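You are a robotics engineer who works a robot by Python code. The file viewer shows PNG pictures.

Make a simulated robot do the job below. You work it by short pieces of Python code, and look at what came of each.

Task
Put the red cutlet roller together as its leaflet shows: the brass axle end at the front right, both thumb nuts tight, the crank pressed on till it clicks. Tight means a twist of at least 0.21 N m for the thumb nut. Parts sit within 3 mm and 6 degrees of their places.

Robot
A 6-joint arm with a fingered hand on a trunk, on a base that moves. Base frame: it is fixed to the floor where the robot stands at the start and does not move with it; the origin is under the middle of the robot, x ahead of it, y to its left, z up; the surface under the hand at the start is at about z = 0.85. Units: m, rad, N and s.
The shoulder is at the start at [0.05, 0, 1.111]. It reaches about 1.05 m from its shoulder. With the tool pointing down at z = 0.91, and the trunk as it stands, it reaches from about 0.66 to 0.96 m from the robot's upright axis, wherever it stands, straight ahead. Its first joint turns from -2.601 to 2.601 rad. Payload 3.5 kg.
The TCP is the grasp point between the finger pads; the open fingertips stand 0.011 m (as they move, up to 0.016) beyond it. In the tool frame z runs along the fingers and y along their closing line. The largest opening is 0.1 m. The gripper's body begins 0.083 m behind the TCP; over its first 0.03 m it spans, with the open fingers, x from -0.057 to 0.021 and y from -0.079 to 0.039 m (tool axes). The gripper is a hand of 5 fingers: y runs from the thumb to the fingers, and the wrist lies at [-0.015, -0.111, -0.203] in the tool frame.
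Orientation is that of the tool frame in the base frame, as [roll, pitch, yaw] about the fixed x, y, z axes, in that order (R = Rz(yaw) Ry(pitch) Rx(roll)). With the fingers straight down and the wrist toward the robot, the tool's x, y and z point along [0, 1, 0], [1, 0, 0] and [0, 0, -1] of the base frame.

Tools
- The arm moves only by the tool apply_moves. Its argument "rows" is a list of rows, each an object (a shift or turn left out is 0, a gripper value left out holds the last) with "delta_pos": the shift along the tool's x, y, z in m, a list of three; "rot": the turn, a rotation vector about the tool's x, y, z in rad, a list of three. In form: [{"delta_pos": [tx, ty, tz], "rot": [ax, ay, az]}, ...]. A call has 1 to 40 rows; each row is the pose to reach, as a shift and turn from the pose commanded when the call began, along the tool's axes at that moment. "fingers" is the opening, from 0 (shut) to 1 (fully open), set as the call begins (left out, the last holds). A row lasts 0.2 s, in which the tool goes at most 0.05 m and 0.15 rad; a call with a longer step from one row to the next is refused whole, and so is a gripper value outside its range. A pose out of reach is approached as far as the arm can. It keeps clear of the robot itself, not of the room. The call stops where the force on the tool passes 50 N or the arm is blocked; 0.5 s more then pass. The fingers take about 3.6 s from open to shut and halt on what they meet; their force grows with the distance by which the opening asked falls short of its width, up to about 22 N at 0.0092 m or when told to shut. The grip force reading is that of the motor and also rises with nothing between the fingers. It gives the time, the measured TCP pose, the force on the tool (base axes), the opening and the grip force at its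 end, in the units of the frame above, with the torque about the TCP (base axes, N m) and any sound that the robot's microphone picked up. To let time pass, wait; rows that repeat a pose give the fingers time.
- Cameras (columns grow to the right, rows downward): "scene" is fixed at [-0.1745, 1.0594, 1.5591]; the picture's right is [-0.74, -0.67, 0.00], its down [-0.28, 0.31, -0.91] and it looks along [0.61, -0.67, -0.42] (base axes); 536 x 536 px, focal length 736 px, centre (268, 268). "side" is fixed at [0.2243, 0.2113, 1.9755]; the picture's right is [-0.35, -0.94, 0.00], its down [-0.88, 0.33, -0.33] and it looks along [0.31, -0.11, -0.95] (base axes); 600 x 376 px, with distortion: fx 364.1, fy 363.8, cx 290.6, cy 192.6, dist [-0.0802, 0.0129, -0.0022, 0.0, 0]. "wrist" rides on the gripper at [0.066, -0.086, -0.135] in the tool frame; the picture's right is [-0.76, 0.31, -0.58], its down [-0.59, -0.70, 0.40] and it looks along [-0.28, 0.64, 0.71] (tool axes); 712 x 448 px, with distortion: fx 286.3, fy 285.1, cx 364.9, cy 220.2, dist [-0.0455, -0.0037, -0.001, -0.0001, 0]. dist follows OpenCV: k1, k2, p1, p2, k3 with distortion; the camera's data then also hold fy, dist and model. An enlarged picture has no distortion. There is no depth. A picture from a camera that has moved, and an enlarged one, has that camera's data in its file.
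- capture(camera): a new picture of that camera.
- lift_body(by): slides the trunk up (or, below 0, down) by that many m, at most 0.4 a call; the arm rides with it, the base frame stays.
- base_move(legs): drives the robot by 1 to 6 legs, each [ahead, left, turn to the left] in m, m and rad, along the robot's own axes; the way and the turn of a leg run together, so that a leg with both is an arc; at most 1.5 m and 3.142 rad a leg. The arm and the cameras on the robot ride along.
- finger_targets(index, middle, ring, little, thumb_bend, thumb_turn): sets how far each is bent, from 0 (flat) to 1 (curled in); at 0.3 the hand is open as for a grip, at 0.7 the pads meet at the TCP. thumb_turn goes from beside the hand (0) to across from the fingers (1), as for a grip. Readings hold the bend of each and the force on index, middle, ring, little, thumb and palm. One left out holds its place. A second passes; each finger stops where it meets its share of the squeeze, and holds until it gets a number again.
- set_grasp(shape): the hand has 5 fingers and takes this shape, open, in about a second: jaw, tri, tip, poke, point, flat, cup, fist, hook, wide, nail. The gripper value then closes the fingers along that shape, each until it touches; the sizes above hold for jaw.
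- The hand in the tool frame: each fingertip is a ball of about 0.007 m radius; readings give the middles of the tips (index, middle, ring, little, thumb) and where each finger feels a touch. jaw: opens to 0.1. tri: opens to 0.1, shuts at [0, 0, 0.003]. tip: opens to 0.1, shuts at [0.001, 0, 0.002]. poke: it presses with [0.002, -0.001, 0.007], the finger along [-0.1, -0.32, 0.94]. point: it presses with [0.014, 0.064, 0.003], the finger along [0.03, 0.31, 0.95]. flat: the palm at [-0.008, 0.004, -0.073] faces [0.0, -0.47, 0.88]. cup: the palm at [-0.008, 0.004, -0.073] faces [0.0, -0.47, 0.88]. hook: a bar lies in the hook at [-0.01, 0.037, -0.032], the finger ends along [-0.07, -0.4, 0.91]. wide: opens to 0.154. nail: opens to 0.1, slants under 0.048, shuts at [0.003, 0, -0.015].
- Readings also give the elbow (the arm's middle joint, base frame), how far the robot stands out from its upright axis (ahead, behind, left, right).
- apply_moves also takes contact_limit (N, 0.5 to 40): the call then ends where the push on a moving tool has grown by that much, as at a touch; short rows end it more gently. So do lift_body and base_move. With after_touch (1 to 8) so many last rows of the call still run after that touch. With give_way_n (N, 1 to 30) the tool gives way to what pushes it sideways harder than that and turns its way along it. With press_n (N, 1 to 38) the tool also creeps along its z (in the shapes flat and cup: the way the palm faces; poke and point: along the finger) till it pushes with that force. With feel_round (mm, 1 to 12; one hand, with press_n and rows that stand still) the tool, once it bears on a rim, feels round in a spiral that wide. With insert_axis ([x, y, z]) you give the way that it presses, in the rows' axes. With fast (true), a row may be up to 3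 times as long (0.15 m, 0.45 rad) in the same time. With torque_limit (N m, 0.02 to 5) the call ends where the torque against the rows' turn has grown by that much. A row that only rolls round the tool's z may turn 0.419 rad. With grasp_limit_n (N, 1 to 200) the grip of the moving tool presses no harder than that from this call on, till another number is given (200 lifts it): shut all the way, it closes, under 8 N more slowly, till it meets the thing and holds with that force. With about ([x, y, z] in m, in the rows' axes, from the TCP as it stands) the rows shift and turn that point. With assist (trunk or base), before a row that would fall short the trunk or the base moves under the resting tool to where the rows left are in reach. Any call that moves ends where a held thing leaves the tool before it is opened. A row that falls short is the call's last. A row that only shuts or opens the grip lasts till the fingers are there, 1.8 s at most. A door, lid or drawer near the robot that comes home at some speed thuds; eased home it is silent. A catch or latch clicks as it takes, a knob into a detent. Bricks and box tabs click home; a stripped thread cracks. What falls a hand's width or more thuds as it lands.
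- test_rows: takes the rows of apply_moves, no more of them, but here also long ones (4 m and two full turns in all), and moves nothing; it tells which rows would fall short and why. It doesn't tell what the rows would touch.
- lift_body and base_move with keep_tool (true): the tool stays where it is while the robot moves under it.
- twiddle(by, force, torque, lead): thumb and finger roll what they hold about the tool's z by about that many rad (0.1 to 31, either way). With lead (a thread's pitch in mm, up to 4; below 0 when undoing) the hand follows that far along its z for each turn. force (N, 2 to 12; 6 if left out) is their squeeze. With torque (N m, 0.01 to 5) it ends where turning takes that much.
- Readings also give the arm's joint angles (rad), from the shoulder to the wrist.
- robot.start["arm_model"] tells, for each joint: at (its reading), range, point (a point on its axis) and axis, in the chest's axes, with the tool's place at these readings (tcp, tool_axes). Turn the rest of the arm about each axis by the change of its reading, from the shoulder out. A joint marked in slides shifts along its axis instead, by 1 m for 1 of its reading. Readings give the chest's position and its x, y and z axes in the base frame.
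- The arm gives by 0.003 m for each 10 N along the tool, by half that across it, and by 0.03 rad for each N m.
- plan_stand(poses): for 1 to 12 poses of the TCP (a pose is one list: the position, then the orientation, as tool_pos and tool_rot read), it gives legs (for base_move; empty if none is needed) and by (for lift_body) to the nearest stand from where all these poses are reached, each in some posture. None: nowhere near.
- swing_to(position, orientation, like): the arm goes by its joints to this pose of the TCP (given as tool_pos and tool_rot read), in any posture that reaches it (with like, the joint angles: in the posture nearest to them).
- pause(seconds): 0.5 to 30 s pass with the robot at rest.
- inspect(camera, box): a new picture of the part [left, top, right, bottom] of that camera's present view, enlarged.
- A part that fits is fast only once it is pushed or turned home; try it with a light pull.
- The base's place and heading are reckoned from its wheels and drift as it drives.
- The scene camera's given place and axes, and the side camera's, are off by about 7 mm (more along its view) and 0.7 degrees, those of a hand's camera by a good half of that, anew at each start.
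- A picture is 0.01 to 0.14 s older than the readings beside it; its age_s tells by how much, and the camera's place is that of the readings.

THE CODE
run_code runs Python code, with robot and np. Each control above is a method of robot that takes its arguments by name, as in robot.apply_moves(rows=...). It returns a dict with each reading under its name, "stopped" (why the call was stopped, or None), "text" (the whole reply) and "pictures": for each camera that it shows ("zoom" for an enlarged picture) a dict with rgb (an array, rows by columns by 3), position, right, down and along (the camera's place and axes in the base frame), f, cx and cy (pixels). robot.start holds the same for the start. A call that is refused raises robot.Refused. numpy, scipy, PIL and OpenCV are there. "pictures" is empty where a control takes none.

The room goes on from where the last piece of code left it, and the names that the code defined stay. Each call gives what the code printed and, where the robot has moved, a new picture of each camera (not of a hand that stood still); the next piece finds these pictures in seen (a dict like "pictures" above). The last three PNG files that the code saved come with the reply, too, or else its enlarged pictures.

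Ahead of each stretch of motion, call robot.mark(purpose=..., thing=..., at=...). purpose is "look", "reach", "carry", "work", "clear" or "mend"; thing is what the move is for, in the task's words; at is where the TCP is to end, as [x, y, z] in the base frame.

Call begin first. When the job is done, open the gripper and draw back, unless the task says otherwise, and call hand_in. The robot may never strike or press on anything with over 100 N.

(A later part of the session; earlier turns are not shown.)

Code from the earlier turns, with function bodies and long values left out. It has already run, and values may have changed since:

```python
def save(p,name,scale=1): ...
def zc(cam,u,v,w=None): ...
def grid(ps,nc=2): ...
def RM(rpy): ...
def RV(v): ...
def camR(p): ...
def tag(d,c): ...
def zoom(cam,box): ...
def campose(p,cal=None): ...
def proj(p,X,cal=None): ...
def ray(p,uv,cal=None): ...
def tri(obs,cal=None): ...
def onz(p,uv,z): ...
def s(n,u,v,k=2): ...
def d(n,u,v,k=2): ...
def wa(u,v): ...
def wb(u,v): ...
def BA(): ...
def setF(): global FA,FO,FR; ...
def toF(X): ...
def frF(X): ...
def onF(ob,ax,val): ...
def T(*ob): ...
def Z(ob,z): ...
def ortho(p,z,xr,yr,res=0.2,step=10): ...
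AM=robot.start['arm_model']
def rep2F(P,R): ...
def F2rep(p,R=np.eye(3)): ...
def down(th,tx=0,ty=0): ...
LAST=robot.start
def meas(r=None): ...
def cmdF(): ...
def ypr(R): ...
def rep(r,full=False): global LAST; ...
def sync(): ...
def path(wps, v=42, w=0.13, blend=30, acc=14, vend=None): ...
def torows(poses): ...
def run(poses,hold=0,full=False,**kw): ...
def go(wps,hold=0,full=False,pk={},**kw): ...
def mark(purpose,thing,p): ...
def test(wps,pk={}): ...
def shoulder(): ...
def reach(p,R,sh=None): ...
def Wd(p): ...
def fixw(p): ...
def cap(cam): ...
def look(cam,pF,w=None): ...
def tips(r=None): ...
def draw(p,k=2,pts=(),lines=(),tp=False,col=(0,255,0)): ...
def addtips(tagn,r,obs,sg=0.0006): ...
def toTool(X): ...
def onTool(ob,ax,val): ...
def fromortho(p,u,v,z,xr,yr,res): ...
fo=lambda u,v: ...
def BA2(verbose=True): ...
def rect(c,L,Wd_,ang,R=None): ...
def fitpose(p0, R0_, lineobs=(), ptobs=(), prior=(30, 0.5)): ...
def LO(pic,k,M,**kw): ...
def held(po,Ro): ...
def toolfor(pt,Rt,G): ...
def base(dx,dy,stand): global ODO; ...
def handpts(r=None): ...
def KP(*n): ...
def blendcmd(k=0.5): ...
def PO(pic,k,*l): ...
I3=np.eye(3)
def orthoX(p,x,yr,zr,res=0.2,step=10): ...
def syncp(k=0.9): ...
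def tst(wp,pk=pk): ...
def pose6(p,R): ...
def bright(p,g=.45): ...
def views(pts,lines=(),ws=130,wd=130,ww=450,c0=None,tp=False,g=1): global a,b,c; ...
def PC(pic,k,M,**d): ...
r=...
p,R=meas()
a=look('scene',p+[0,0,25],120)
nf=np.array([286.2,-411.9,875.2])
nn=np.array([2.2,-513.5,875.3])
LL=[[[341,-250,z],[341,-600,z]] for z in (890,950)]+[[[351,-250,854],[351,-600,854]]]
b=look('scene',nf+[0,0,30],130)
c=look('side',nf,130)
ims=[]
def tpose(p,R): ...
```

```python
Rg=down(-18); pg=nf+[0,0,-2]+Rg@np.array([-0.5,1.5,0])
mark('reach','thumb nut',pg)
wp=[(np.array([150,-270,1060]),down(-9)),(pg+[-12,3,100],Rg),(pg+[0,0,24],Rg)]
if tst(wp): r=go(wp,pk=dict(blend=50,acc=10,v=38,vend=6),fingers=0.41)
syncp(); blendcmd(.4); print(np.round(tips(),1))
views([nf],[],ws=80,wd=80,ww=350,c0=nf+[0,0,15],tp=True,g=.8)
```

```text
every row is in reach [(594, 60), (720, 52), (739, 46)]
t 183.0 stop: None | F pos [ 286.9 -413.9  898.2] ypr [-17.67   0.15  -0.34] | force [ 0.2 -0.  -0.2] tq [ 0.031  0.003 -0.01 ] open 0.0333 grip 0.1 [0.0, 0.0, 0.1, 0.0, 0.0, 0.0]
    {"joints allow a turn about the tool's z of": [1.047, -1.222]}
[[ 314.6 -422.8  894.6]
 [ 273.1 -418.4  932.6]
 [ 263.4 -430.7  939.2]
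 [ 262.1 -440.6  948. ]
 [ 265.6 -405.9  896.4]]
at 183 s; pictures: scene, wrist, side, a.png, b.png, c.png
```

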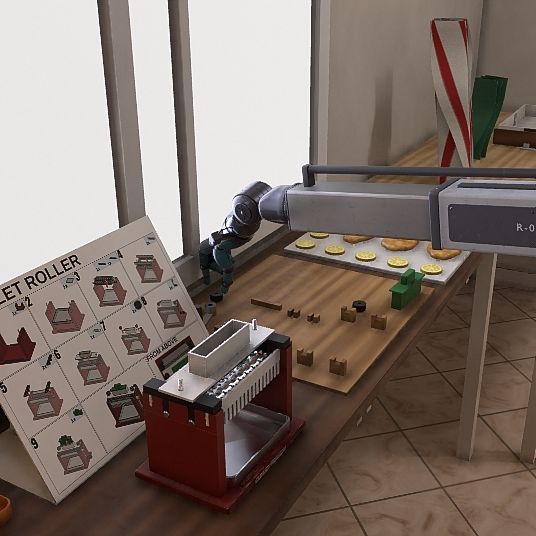

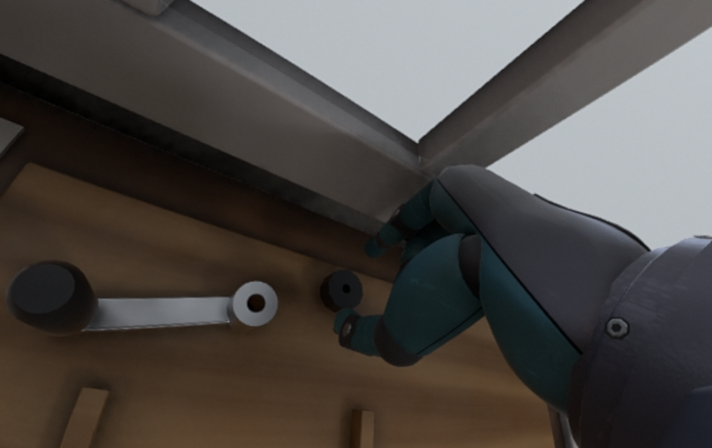

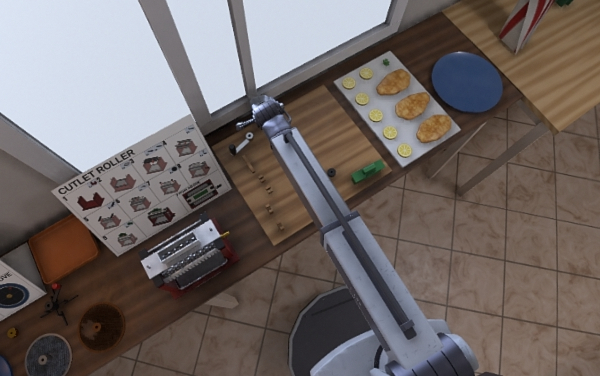

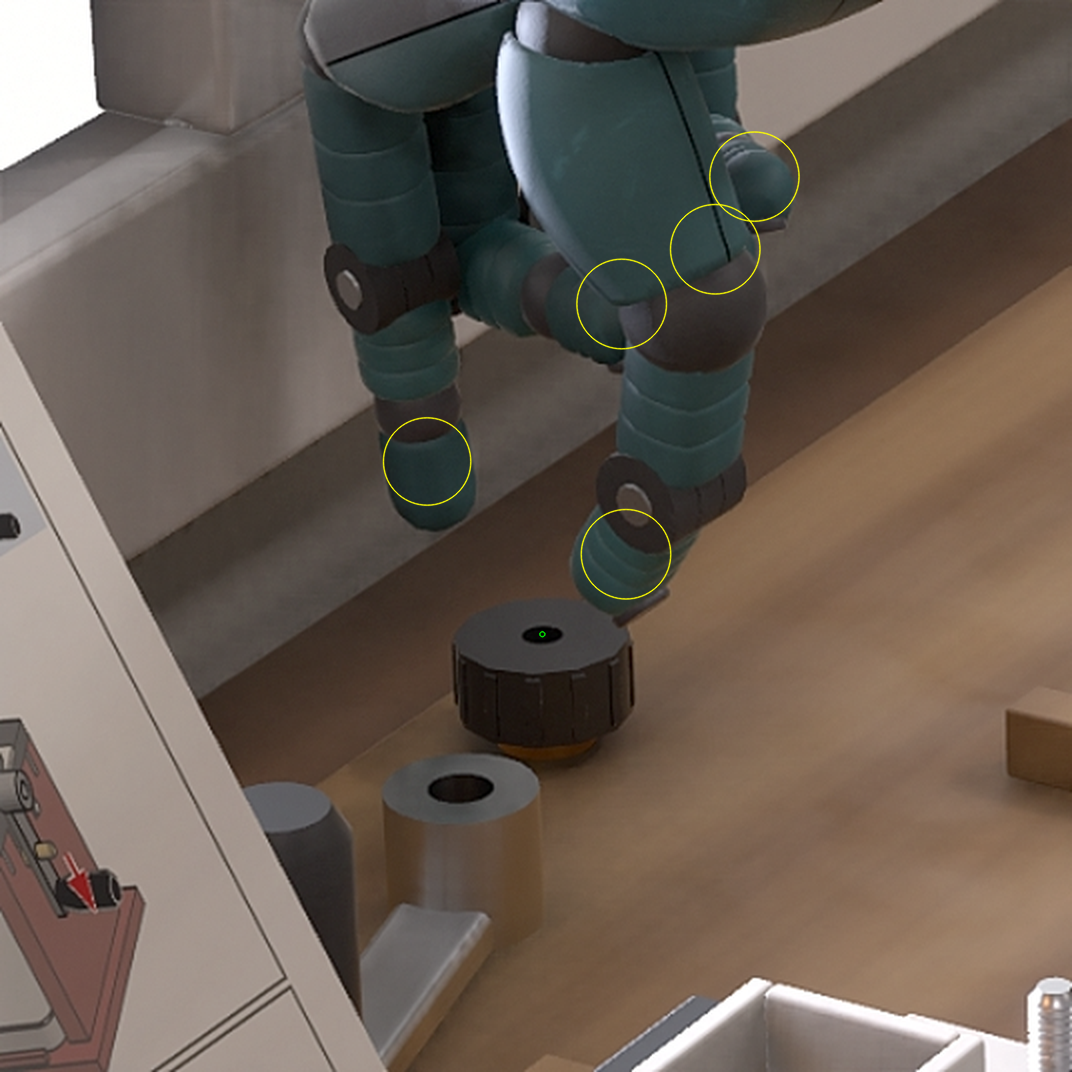

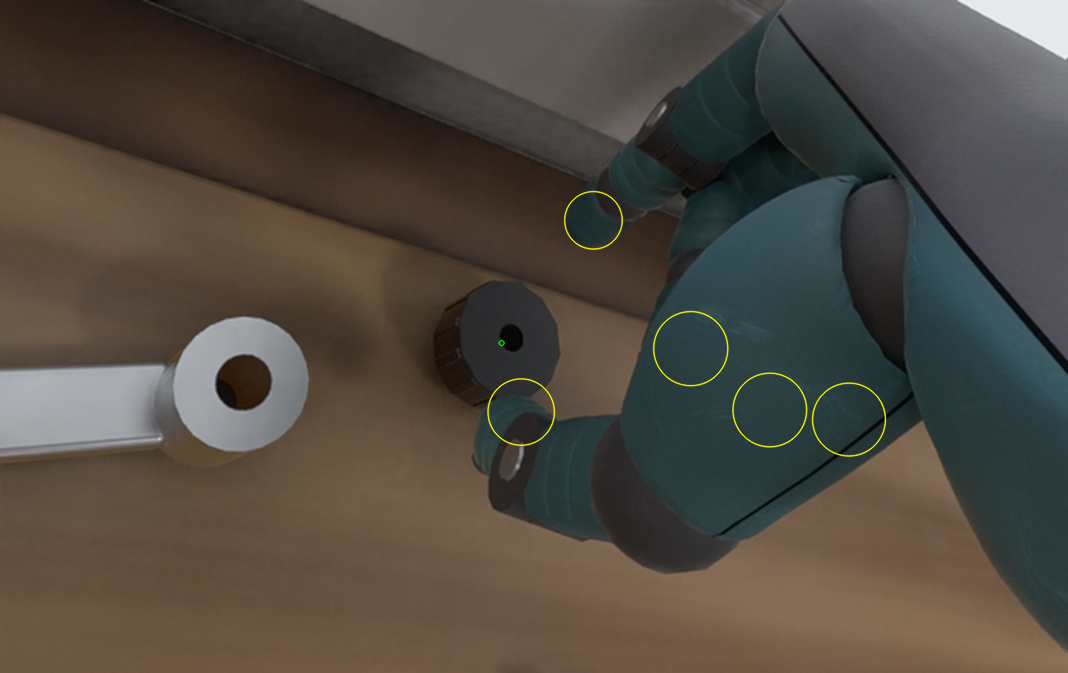

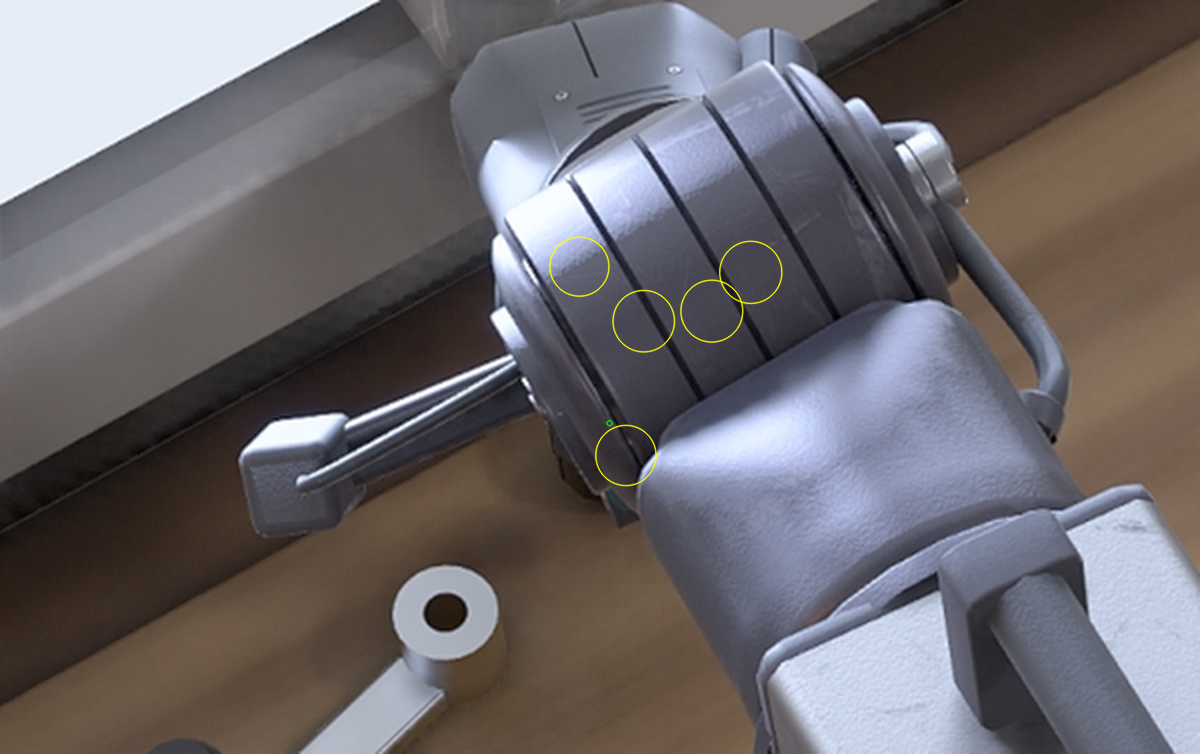

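```python
p,R=meas()
for z in (875.2,876.2,877.2,878.2):
    X=toF(onz(b,np.array([511,338])/1.5,z/1000))*1000; print(np.round(X,1),np.round(R.T@(X-p),1))
print(LAST['fingertips'],LAST['bend'])
```

```text
[ 288.  -414.3  875.2] [ 0.1  1.2 23. ]
[ 287.6 -413.7  876.2] [ 0.5  0.7 22. ]
[ 287.2 -413.1  877.2] [ 0.9  0.2 21. ]
[ 286.8 -412.6  878.2] [ 1.4 -0.4 20. ]
[[-0.0001, 0.0291, 0.0035], [-0.0087, -0.0119, -0.0343], [-0.0234, -0.0174, -0.0408], [-0.0333, -0.0156, -0.0496], [0.0012, -0.0227, 0.0019]] [0.51, 0.92, 0.94, 0.96, 0.57, 1.0]
at 183 s; pictures: none, as the robot has not moved
```

```python
p,R=cmdF(); pg=np.array([287.2,-413.4,874.0])
r=run([(pg+[0,0,z],Rg) for z in (22,18,13,8.5,4.5,1.5,0)],fingers=0.45,contact_limit=4)
print(LAST['fingertips'])
views([nf],[],ws=80,wd=80,ww=350,c0=nf+[0,0,10],tp=True,g=.8)
```

```text
t 185.1 stop: None | F pos [ 287.8 -412.2  874.4] ypr [-18.36  -0.26  -0.06] | force [-0.9 -0.2  0.3] tq [ 0.034  0.013 -0.02 ] open 0.0493 grip 0.1 [0.0, 0.0, 0.0, 0.0, 0.0, 0.0]
    {"joints allow a turn about the tool's z of": [1.047, -1.222]}
[[-0.0001, 0.0291, 0.0035], [-0.0076, -0.0119, -0.0326], [-0.0234, -0.0174, -0.0408], [-0.0333, -0.0156, -0.0496], [0.0, -0.0295, 0.0031]]
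at 185 s; pictures: scene, wrist, side, a.png, b.png, c.png
```

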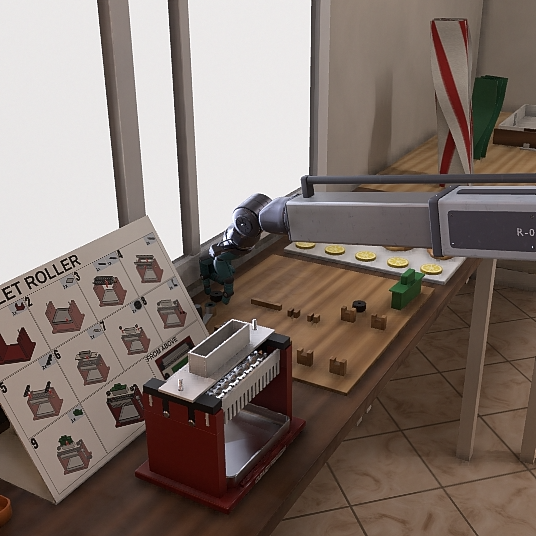

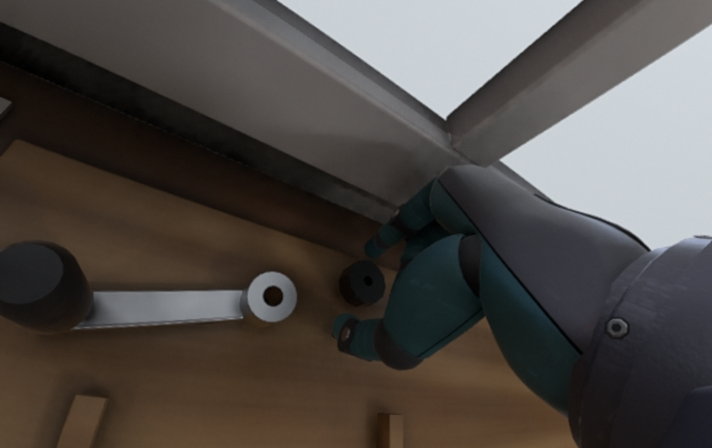

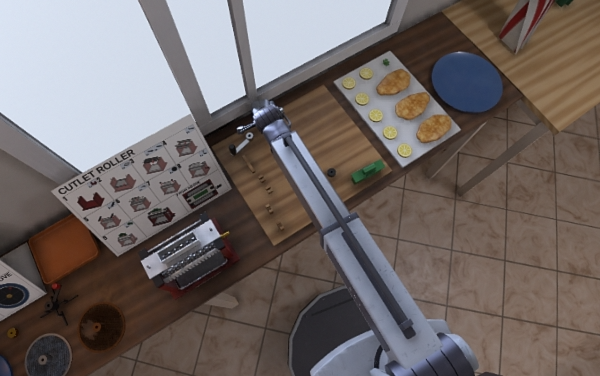

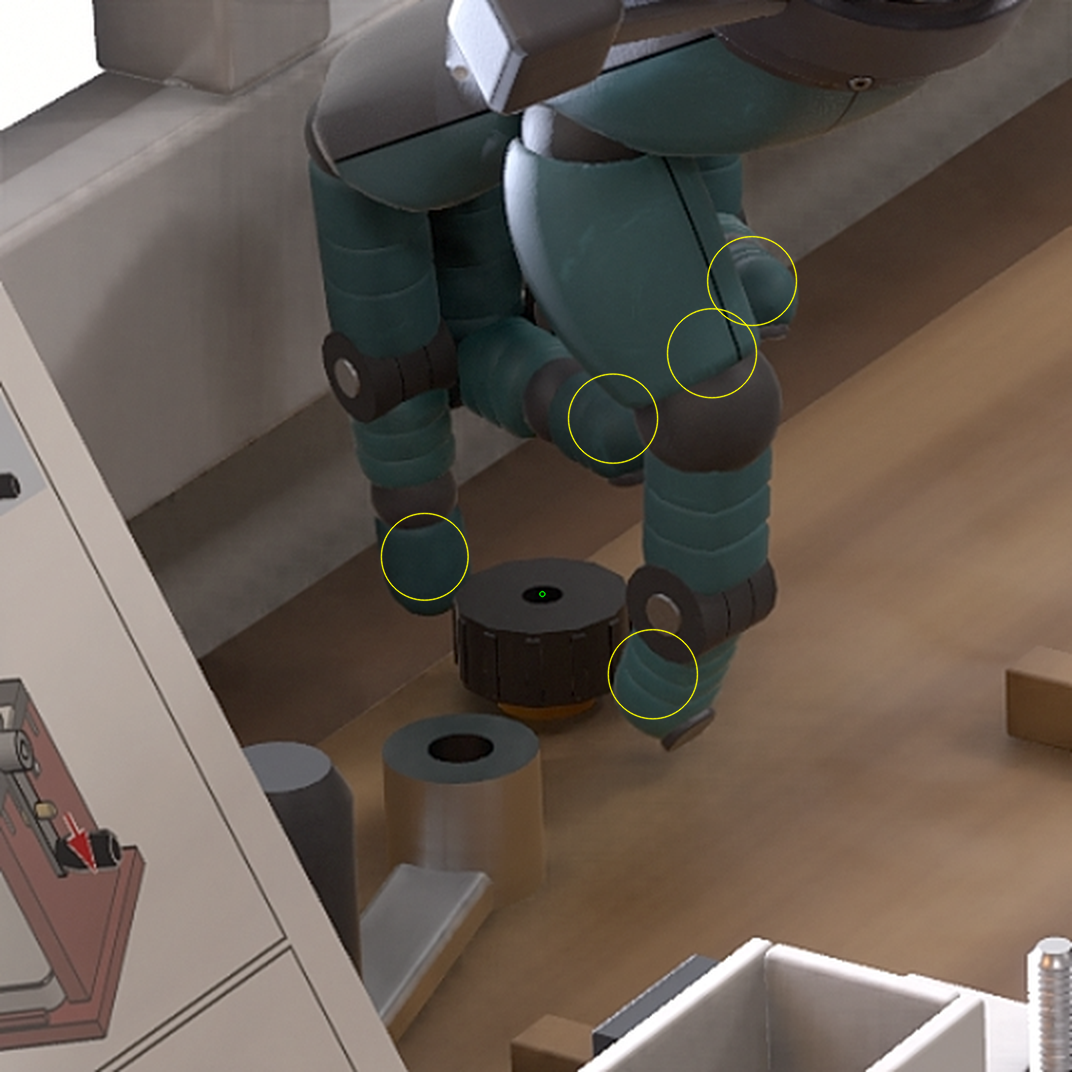

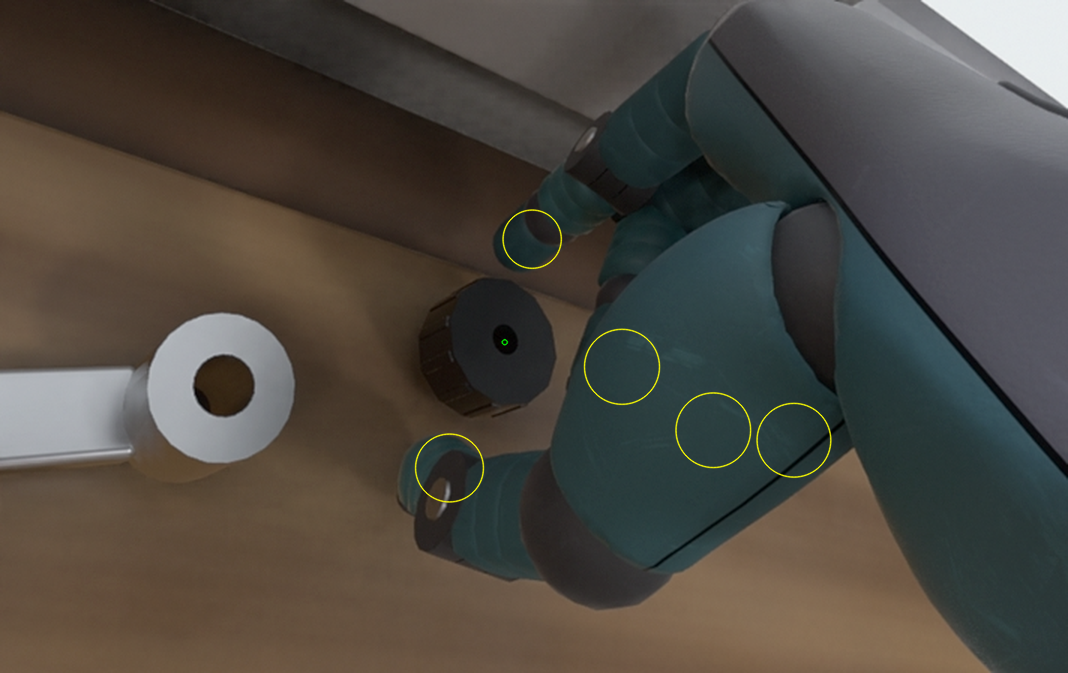

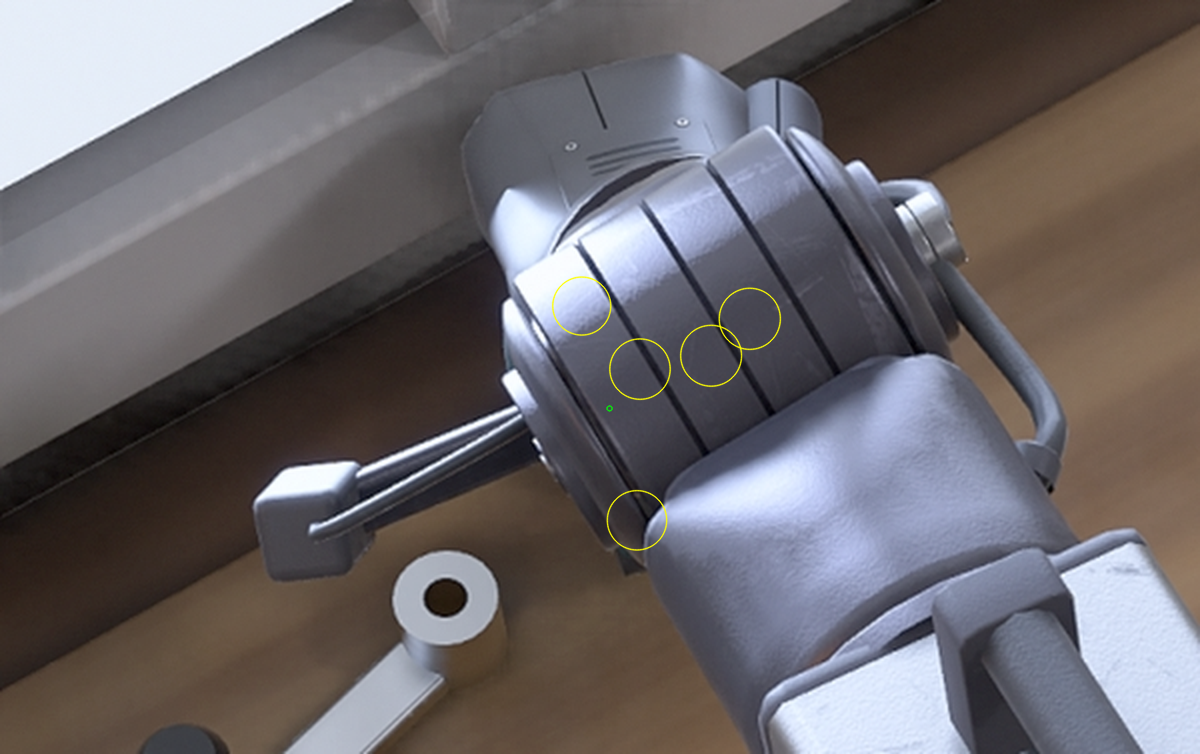

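```python
r=run([(pg,Rg)],fingers=0,grasp_limit_n=8)
print(LAST['fingertips'])
def ring(c,R,r,n=24): return [c+R@np.array([r*np.cos(t),r*np.sin(t),0]) for t in np.linspace(0,2*np.pi,n+1)]
views([nf],[ring(nf,I3,14)],ws=60,wd=80,ww=250,c0=nf+[0,0,5],tp=False,g=.7)
```

```text
t 187.2 stop: None | F pos [ 287.8 -412.2  874.6] ypr [-18.24  -0.26  -0.06] | force [ 0.4  0.8 -0.1] tq [ 0.003 -0.031 -0.02 ] open 0.0212 grip 3.9 [4.6, 0.1, 0.0, 0.0, 4.6, 0.0]
    {'mean force': [0.07, -0.25, -0.02], 'touch': [[-0.0012, 0.0163, 0.0033], None, None, None, [-0.0023, -0.0121, 0.0029]], "joints allow a turn about the tool's z of": [1.047, -1.222]}
[[0.0002, 0.0198, 0.0033], [-0.0081, -0.0154, -0.04], [-0.0228, -0.0176, -0.0468], [-0.0325, -0.0178, -0.0557], [0.0003, -0.0182, 0.0037]]
at 187 s; pictures: scene, wrist, side, a.png, b.png, c.png
```

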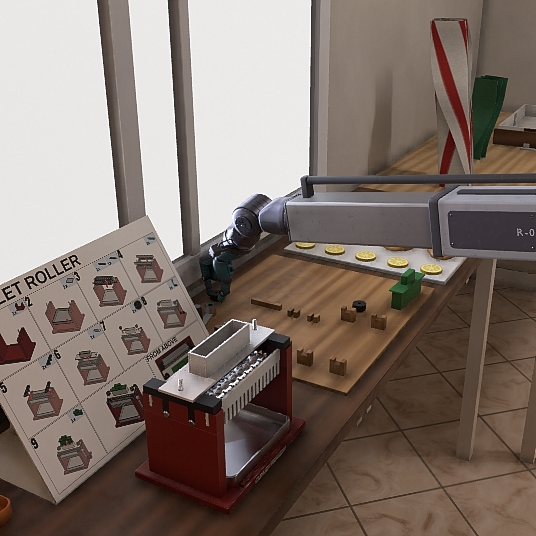

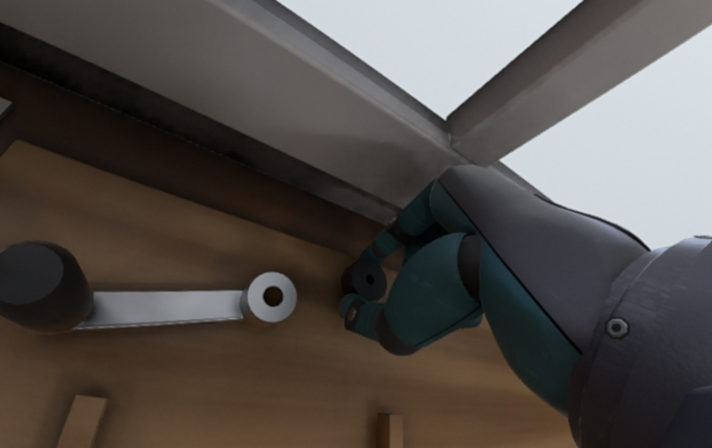

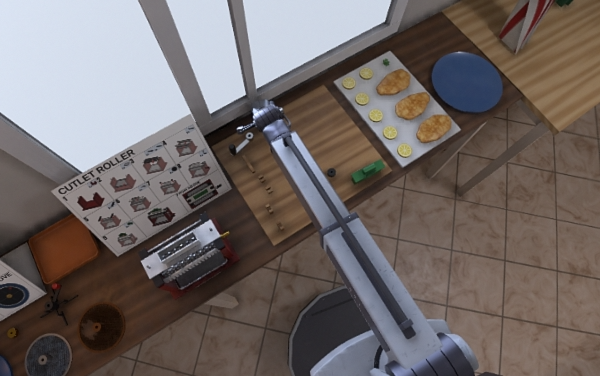

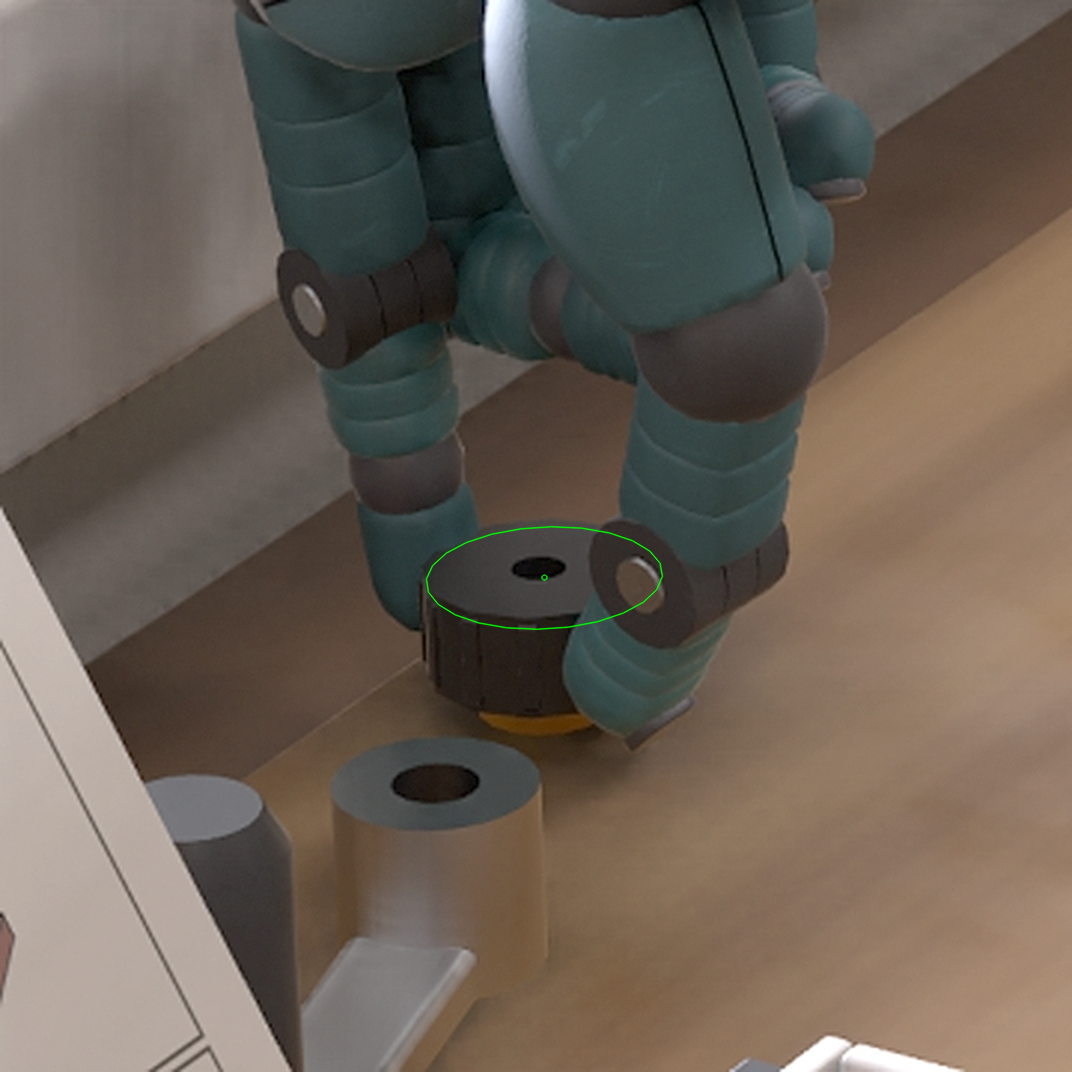

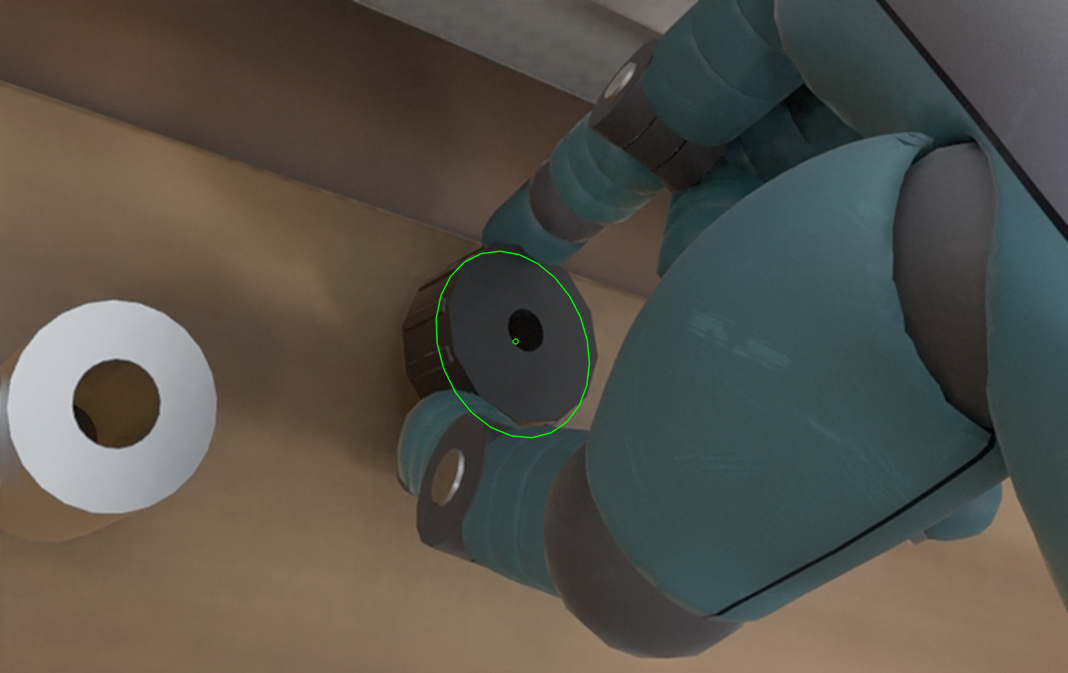

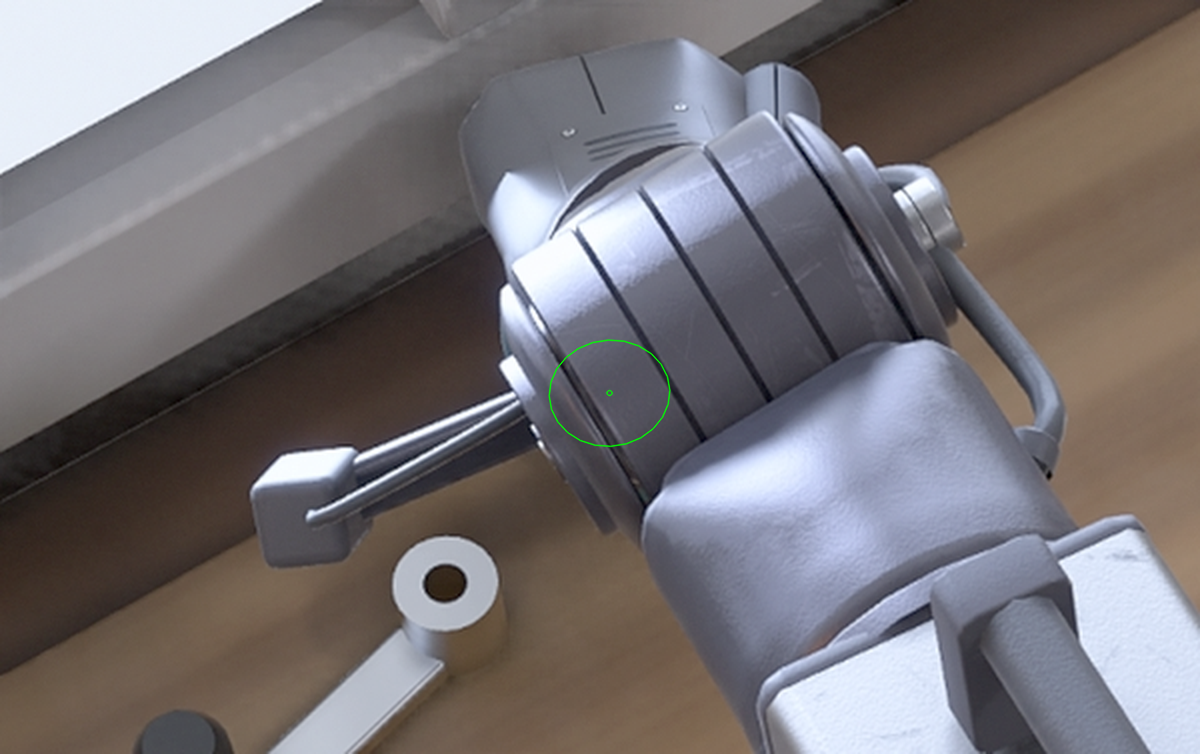

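```python
sync(); G=held(nf+[1.5,-1.3,0.3],RV([0,0,np.radians(-18)])); print(G[0])
SL=np.array([0,95.2,1031.3]); SR=np.array([0,-95.2,1031.3])
Rn=RV([0,0,np.radians(25)])
mark('carry','thumb nut',SL+[0,0,14])
p,R=cmdF()
wp=[(p+[-6,0,70],R),(np.array([190,-310,1050]),down(-8)),(np.array([50,10,1105]),down(18)),toolfor(SL+[0,0,55],Rn,G),toolfor(SL+[0,0,24.5],Rn,G)]
if tst(wp): r=go(wp,pk=dict(blend=45,acc=7,v=38,vend=6))
syncp(); blendcmd(.4)
p,R=cmdF(); pc=p+R@G[0]; Rc=R@G[1]; print(pc)
def nutl(pc,Rc): return [ring(pc,Rc,14),ring(pc+Rc@np.array([0,0,-13]),Rc,14),ring(pc+Rc@np.array([0,0,-17.4]),Rc,8.5)]
views([pc,SL],nutl(pc,Rc),ws=60,wd=50,ww=250,c0=pc+[0,0,-8],tp=False,g=.7)
```

```text
[-0.932   0.2489 -0.8979]
every row is in reach [(726, 49), (630, 58), (583, 64), (584, 62), (581, 59)]
t 192.8 stop: None | F pos [  -1.6   95.9 1057.9] ypr [25.02 -0.15  0.29] | force [ 0.2 -0.1 -0.4] tq [0.009 0.039 0.01 ] open 0.0265 grip 3.7 [3.0, 0.0, 0.1, 0.0, 3.0, 0.0]
    {'touch': [[-0.0013, 0.0165, 0.004], None, None, None, [-0.0019, -0.0115, 0.0031]], "joints allow a turn about the tool's z of": [1.745, -1.396]}
[  -0.9042   95.1776 1058.6176]
at 193 s; pictures: scene, wrist, side, a.png, b.png, c.png
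```

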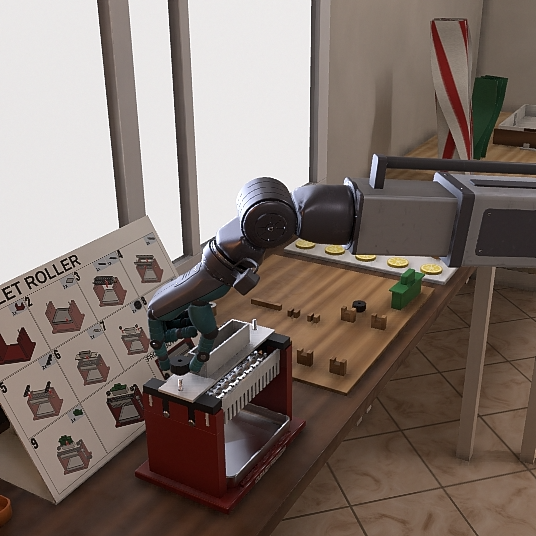

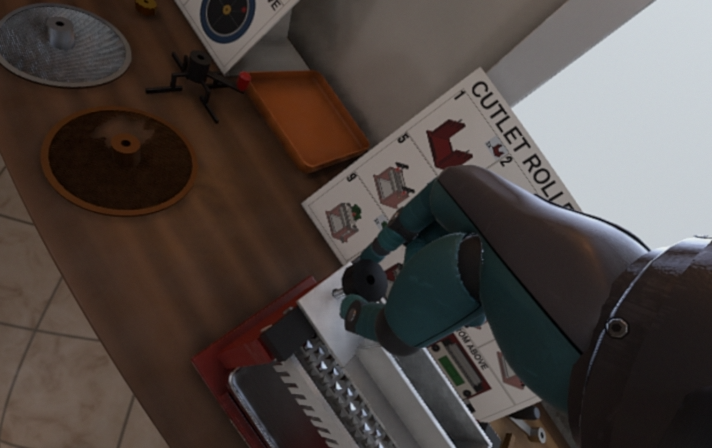

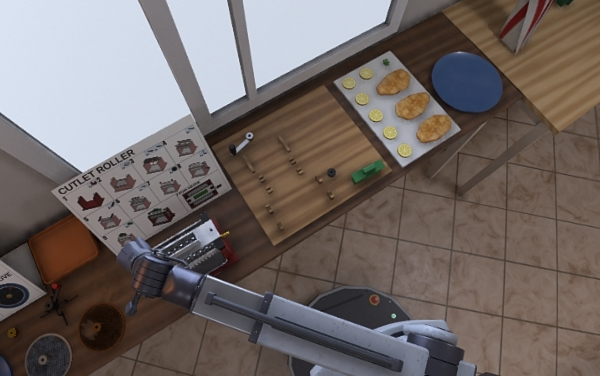

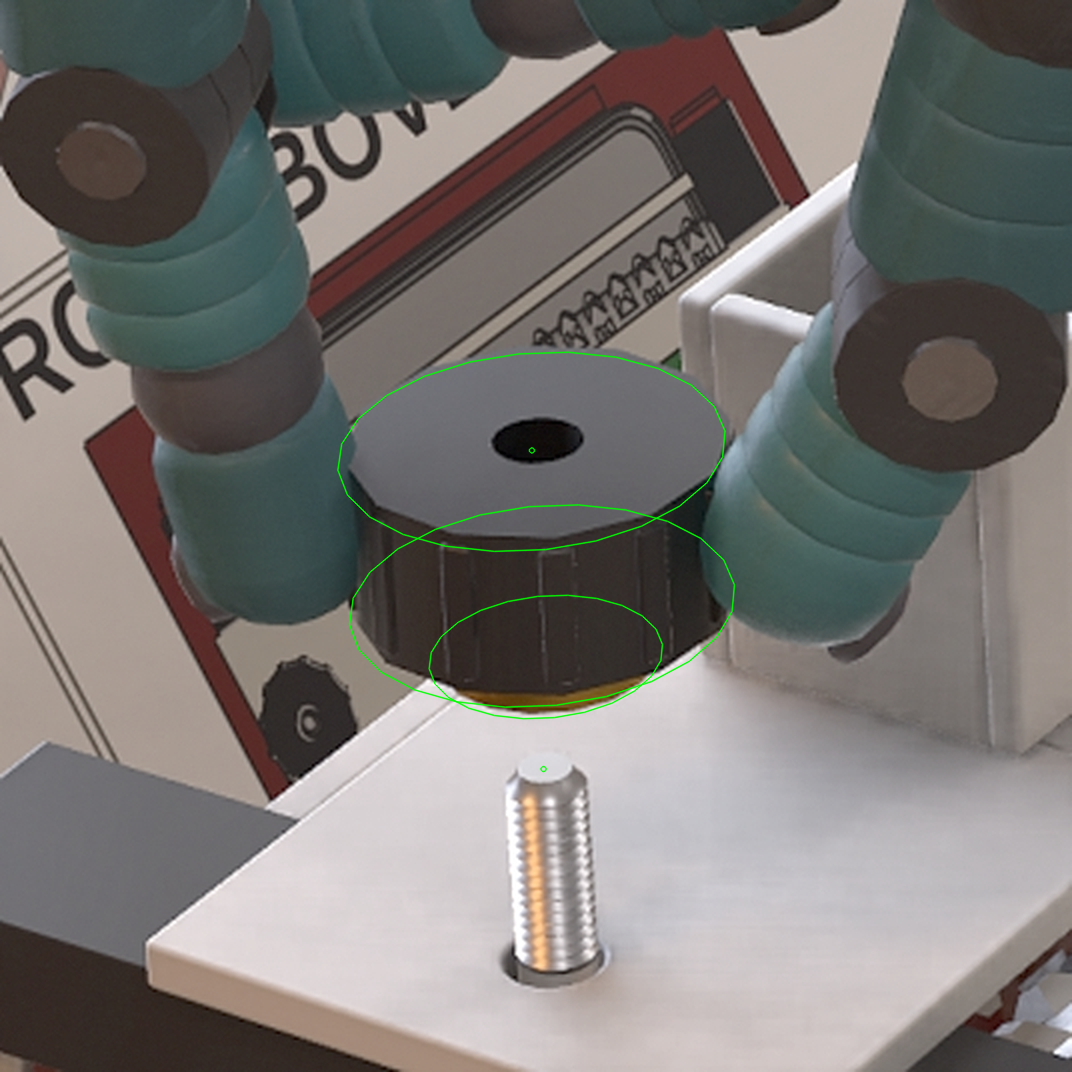

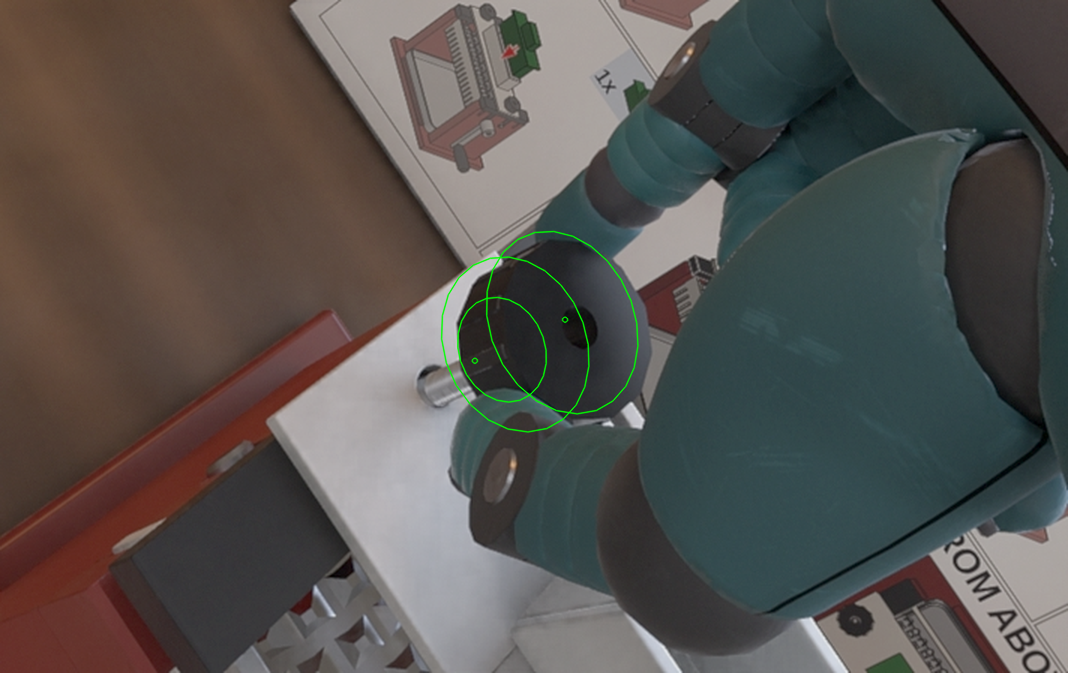

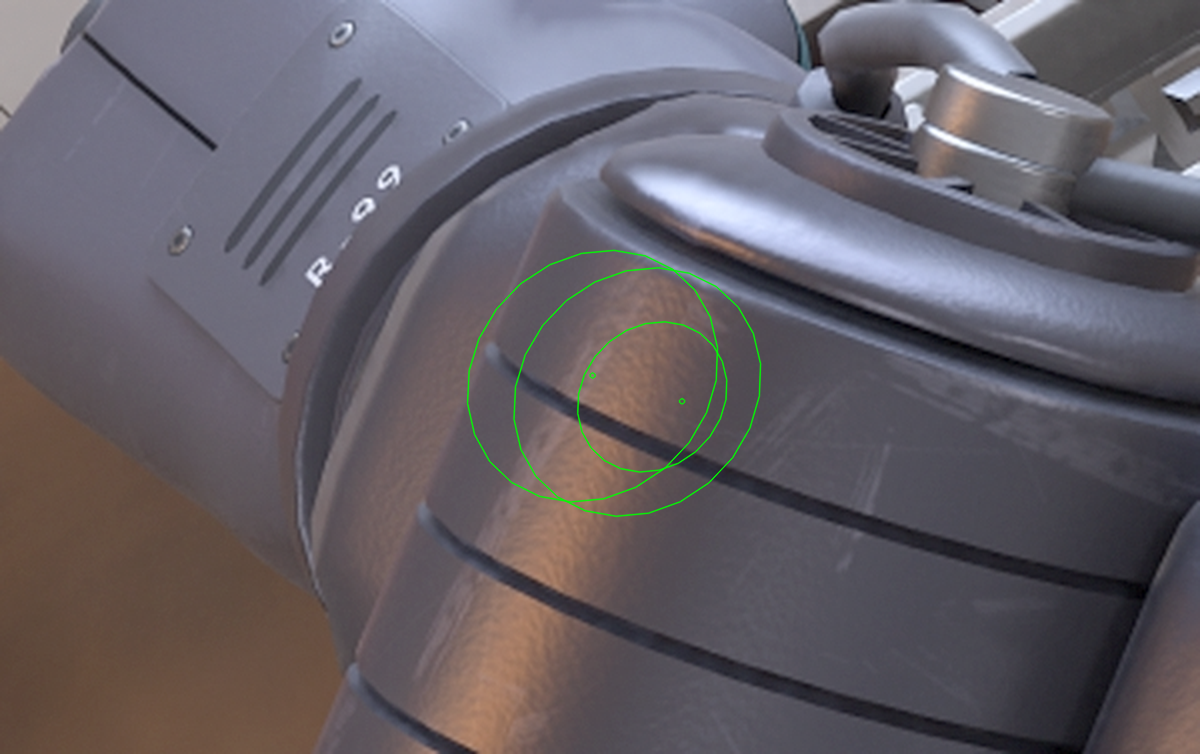

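```python
print(T((a,np.array([538,441])/2),(b,np.array([580,327])/1.5)))
print(T((a,np.array([555,960])/2),(b,np.array([432,386])/1.5)))
for X in ([-27.75,108,1014.8],[0,95.2,1014.8],[-14.35,55.75,1014.8]): print(proj(b,Wd(np.array(X)))*1.5)
print(toF(onz(b,np.array([267,422])/1.5,1.0148))*1000, toF(onz(b,np.array([512,632])/1.5,1.0148))*1000)
print(toF(onz(a,np.array([145,940])/2,1.0148))*1000, toF(onz(a,np.array([555,960])/2,1.0148))*1000)
print(meas()[0],cmdF()[0])
s2=look('scene',SL-[0,0,7],24); save(draw(s2,2,[SL-[0,0,z] for z in range(0,17,2)]),'a.png')
```

```text
(array([   0.8,   92.7, 1057.9]), np.float64(0.4))
(array([   1.1,   94.1, 1013.8]), np.float64(0.1))
[266.5139 415.1329]
[426.5816 383.5691]
[501.3124 626.6053]
[ -28.3249  107.0724 1014.8   ] [ -13.2772   53.7503 1014.8   ]
[  28.3409  107.8399 1014.8   ] [   0.0833   95.2853 1014.8   ]
[  -1.5773   95.9197 1057.9   ] [  -1.5194   95.9211 1057.72  ]
at 193 s; pictures: a.png
```

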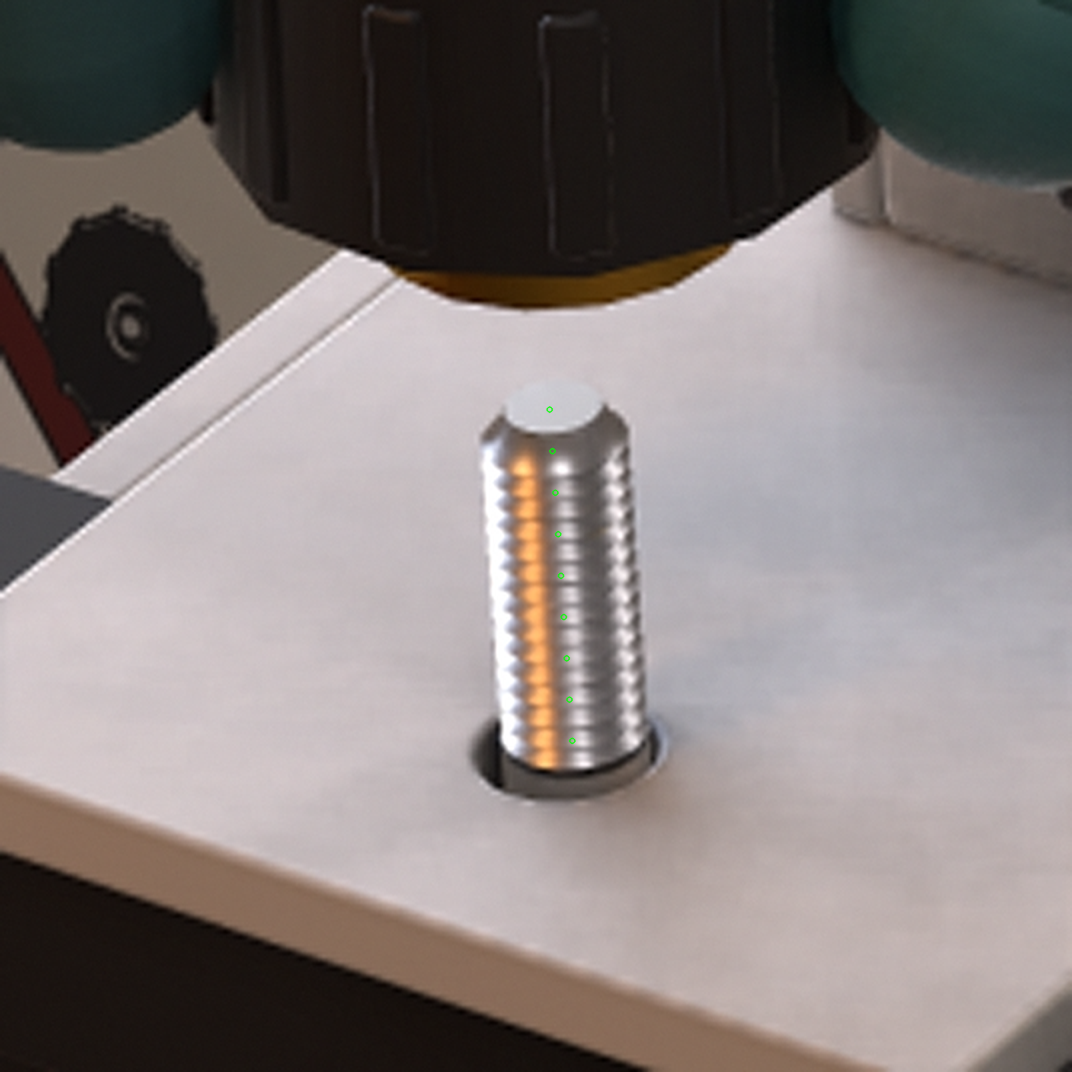

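```python
G=held(np.array([-0.1,93.7,1058.8]),Rn)
poses=[toolfor([-0.1,95.2,z],Rn,G) for z in [1055.5,1052.5,1050.5,1049,1047.5,1046,1044.5,1043]]
r=run(poses,contact_limit=2.2)
p,R=meas(); pc=p+R@G[0]; Rc=R@G[1]; print(pc)
views([pc,SL],nutl(pc,Rc)[:1],ws=60,wd=50,ww=250,c0=pc+[0,0,-8],tp=False,g=.7)
```

```text
t 194.7 stop: stopped in row 7: the force on the tool changed by as much as was asked; the commanded pose now lies on the row's line, as far along as the tool got | F pos [  -1.3   96.3 1046.2] ypr [25.02 -0.15  0.29] | force [ 0.1 -0.3  0.2] tq [0.024 0.015 0.01 ] open 0.0228 grip 4.5 [3.8, 0.0, 0.0, 0.0, 3.7, 0.0]
    {'touch': [[-0.0008, 0.0161, 0.0047], None, None, None, [-0.0013, -0.0121, 0.0035]], "joints allow a turn about the tool's z of": [1.92, -1.396], 'stopped in row 7': "the force on the tool changed by as much as was asked; the commanded pose now lies on the row's line, as far along as the tool got"}
[   0.1315   94.0477 1047.2702]
at 195 s; pictures: scene, wrist, side, a.png, b.png, c.png
```

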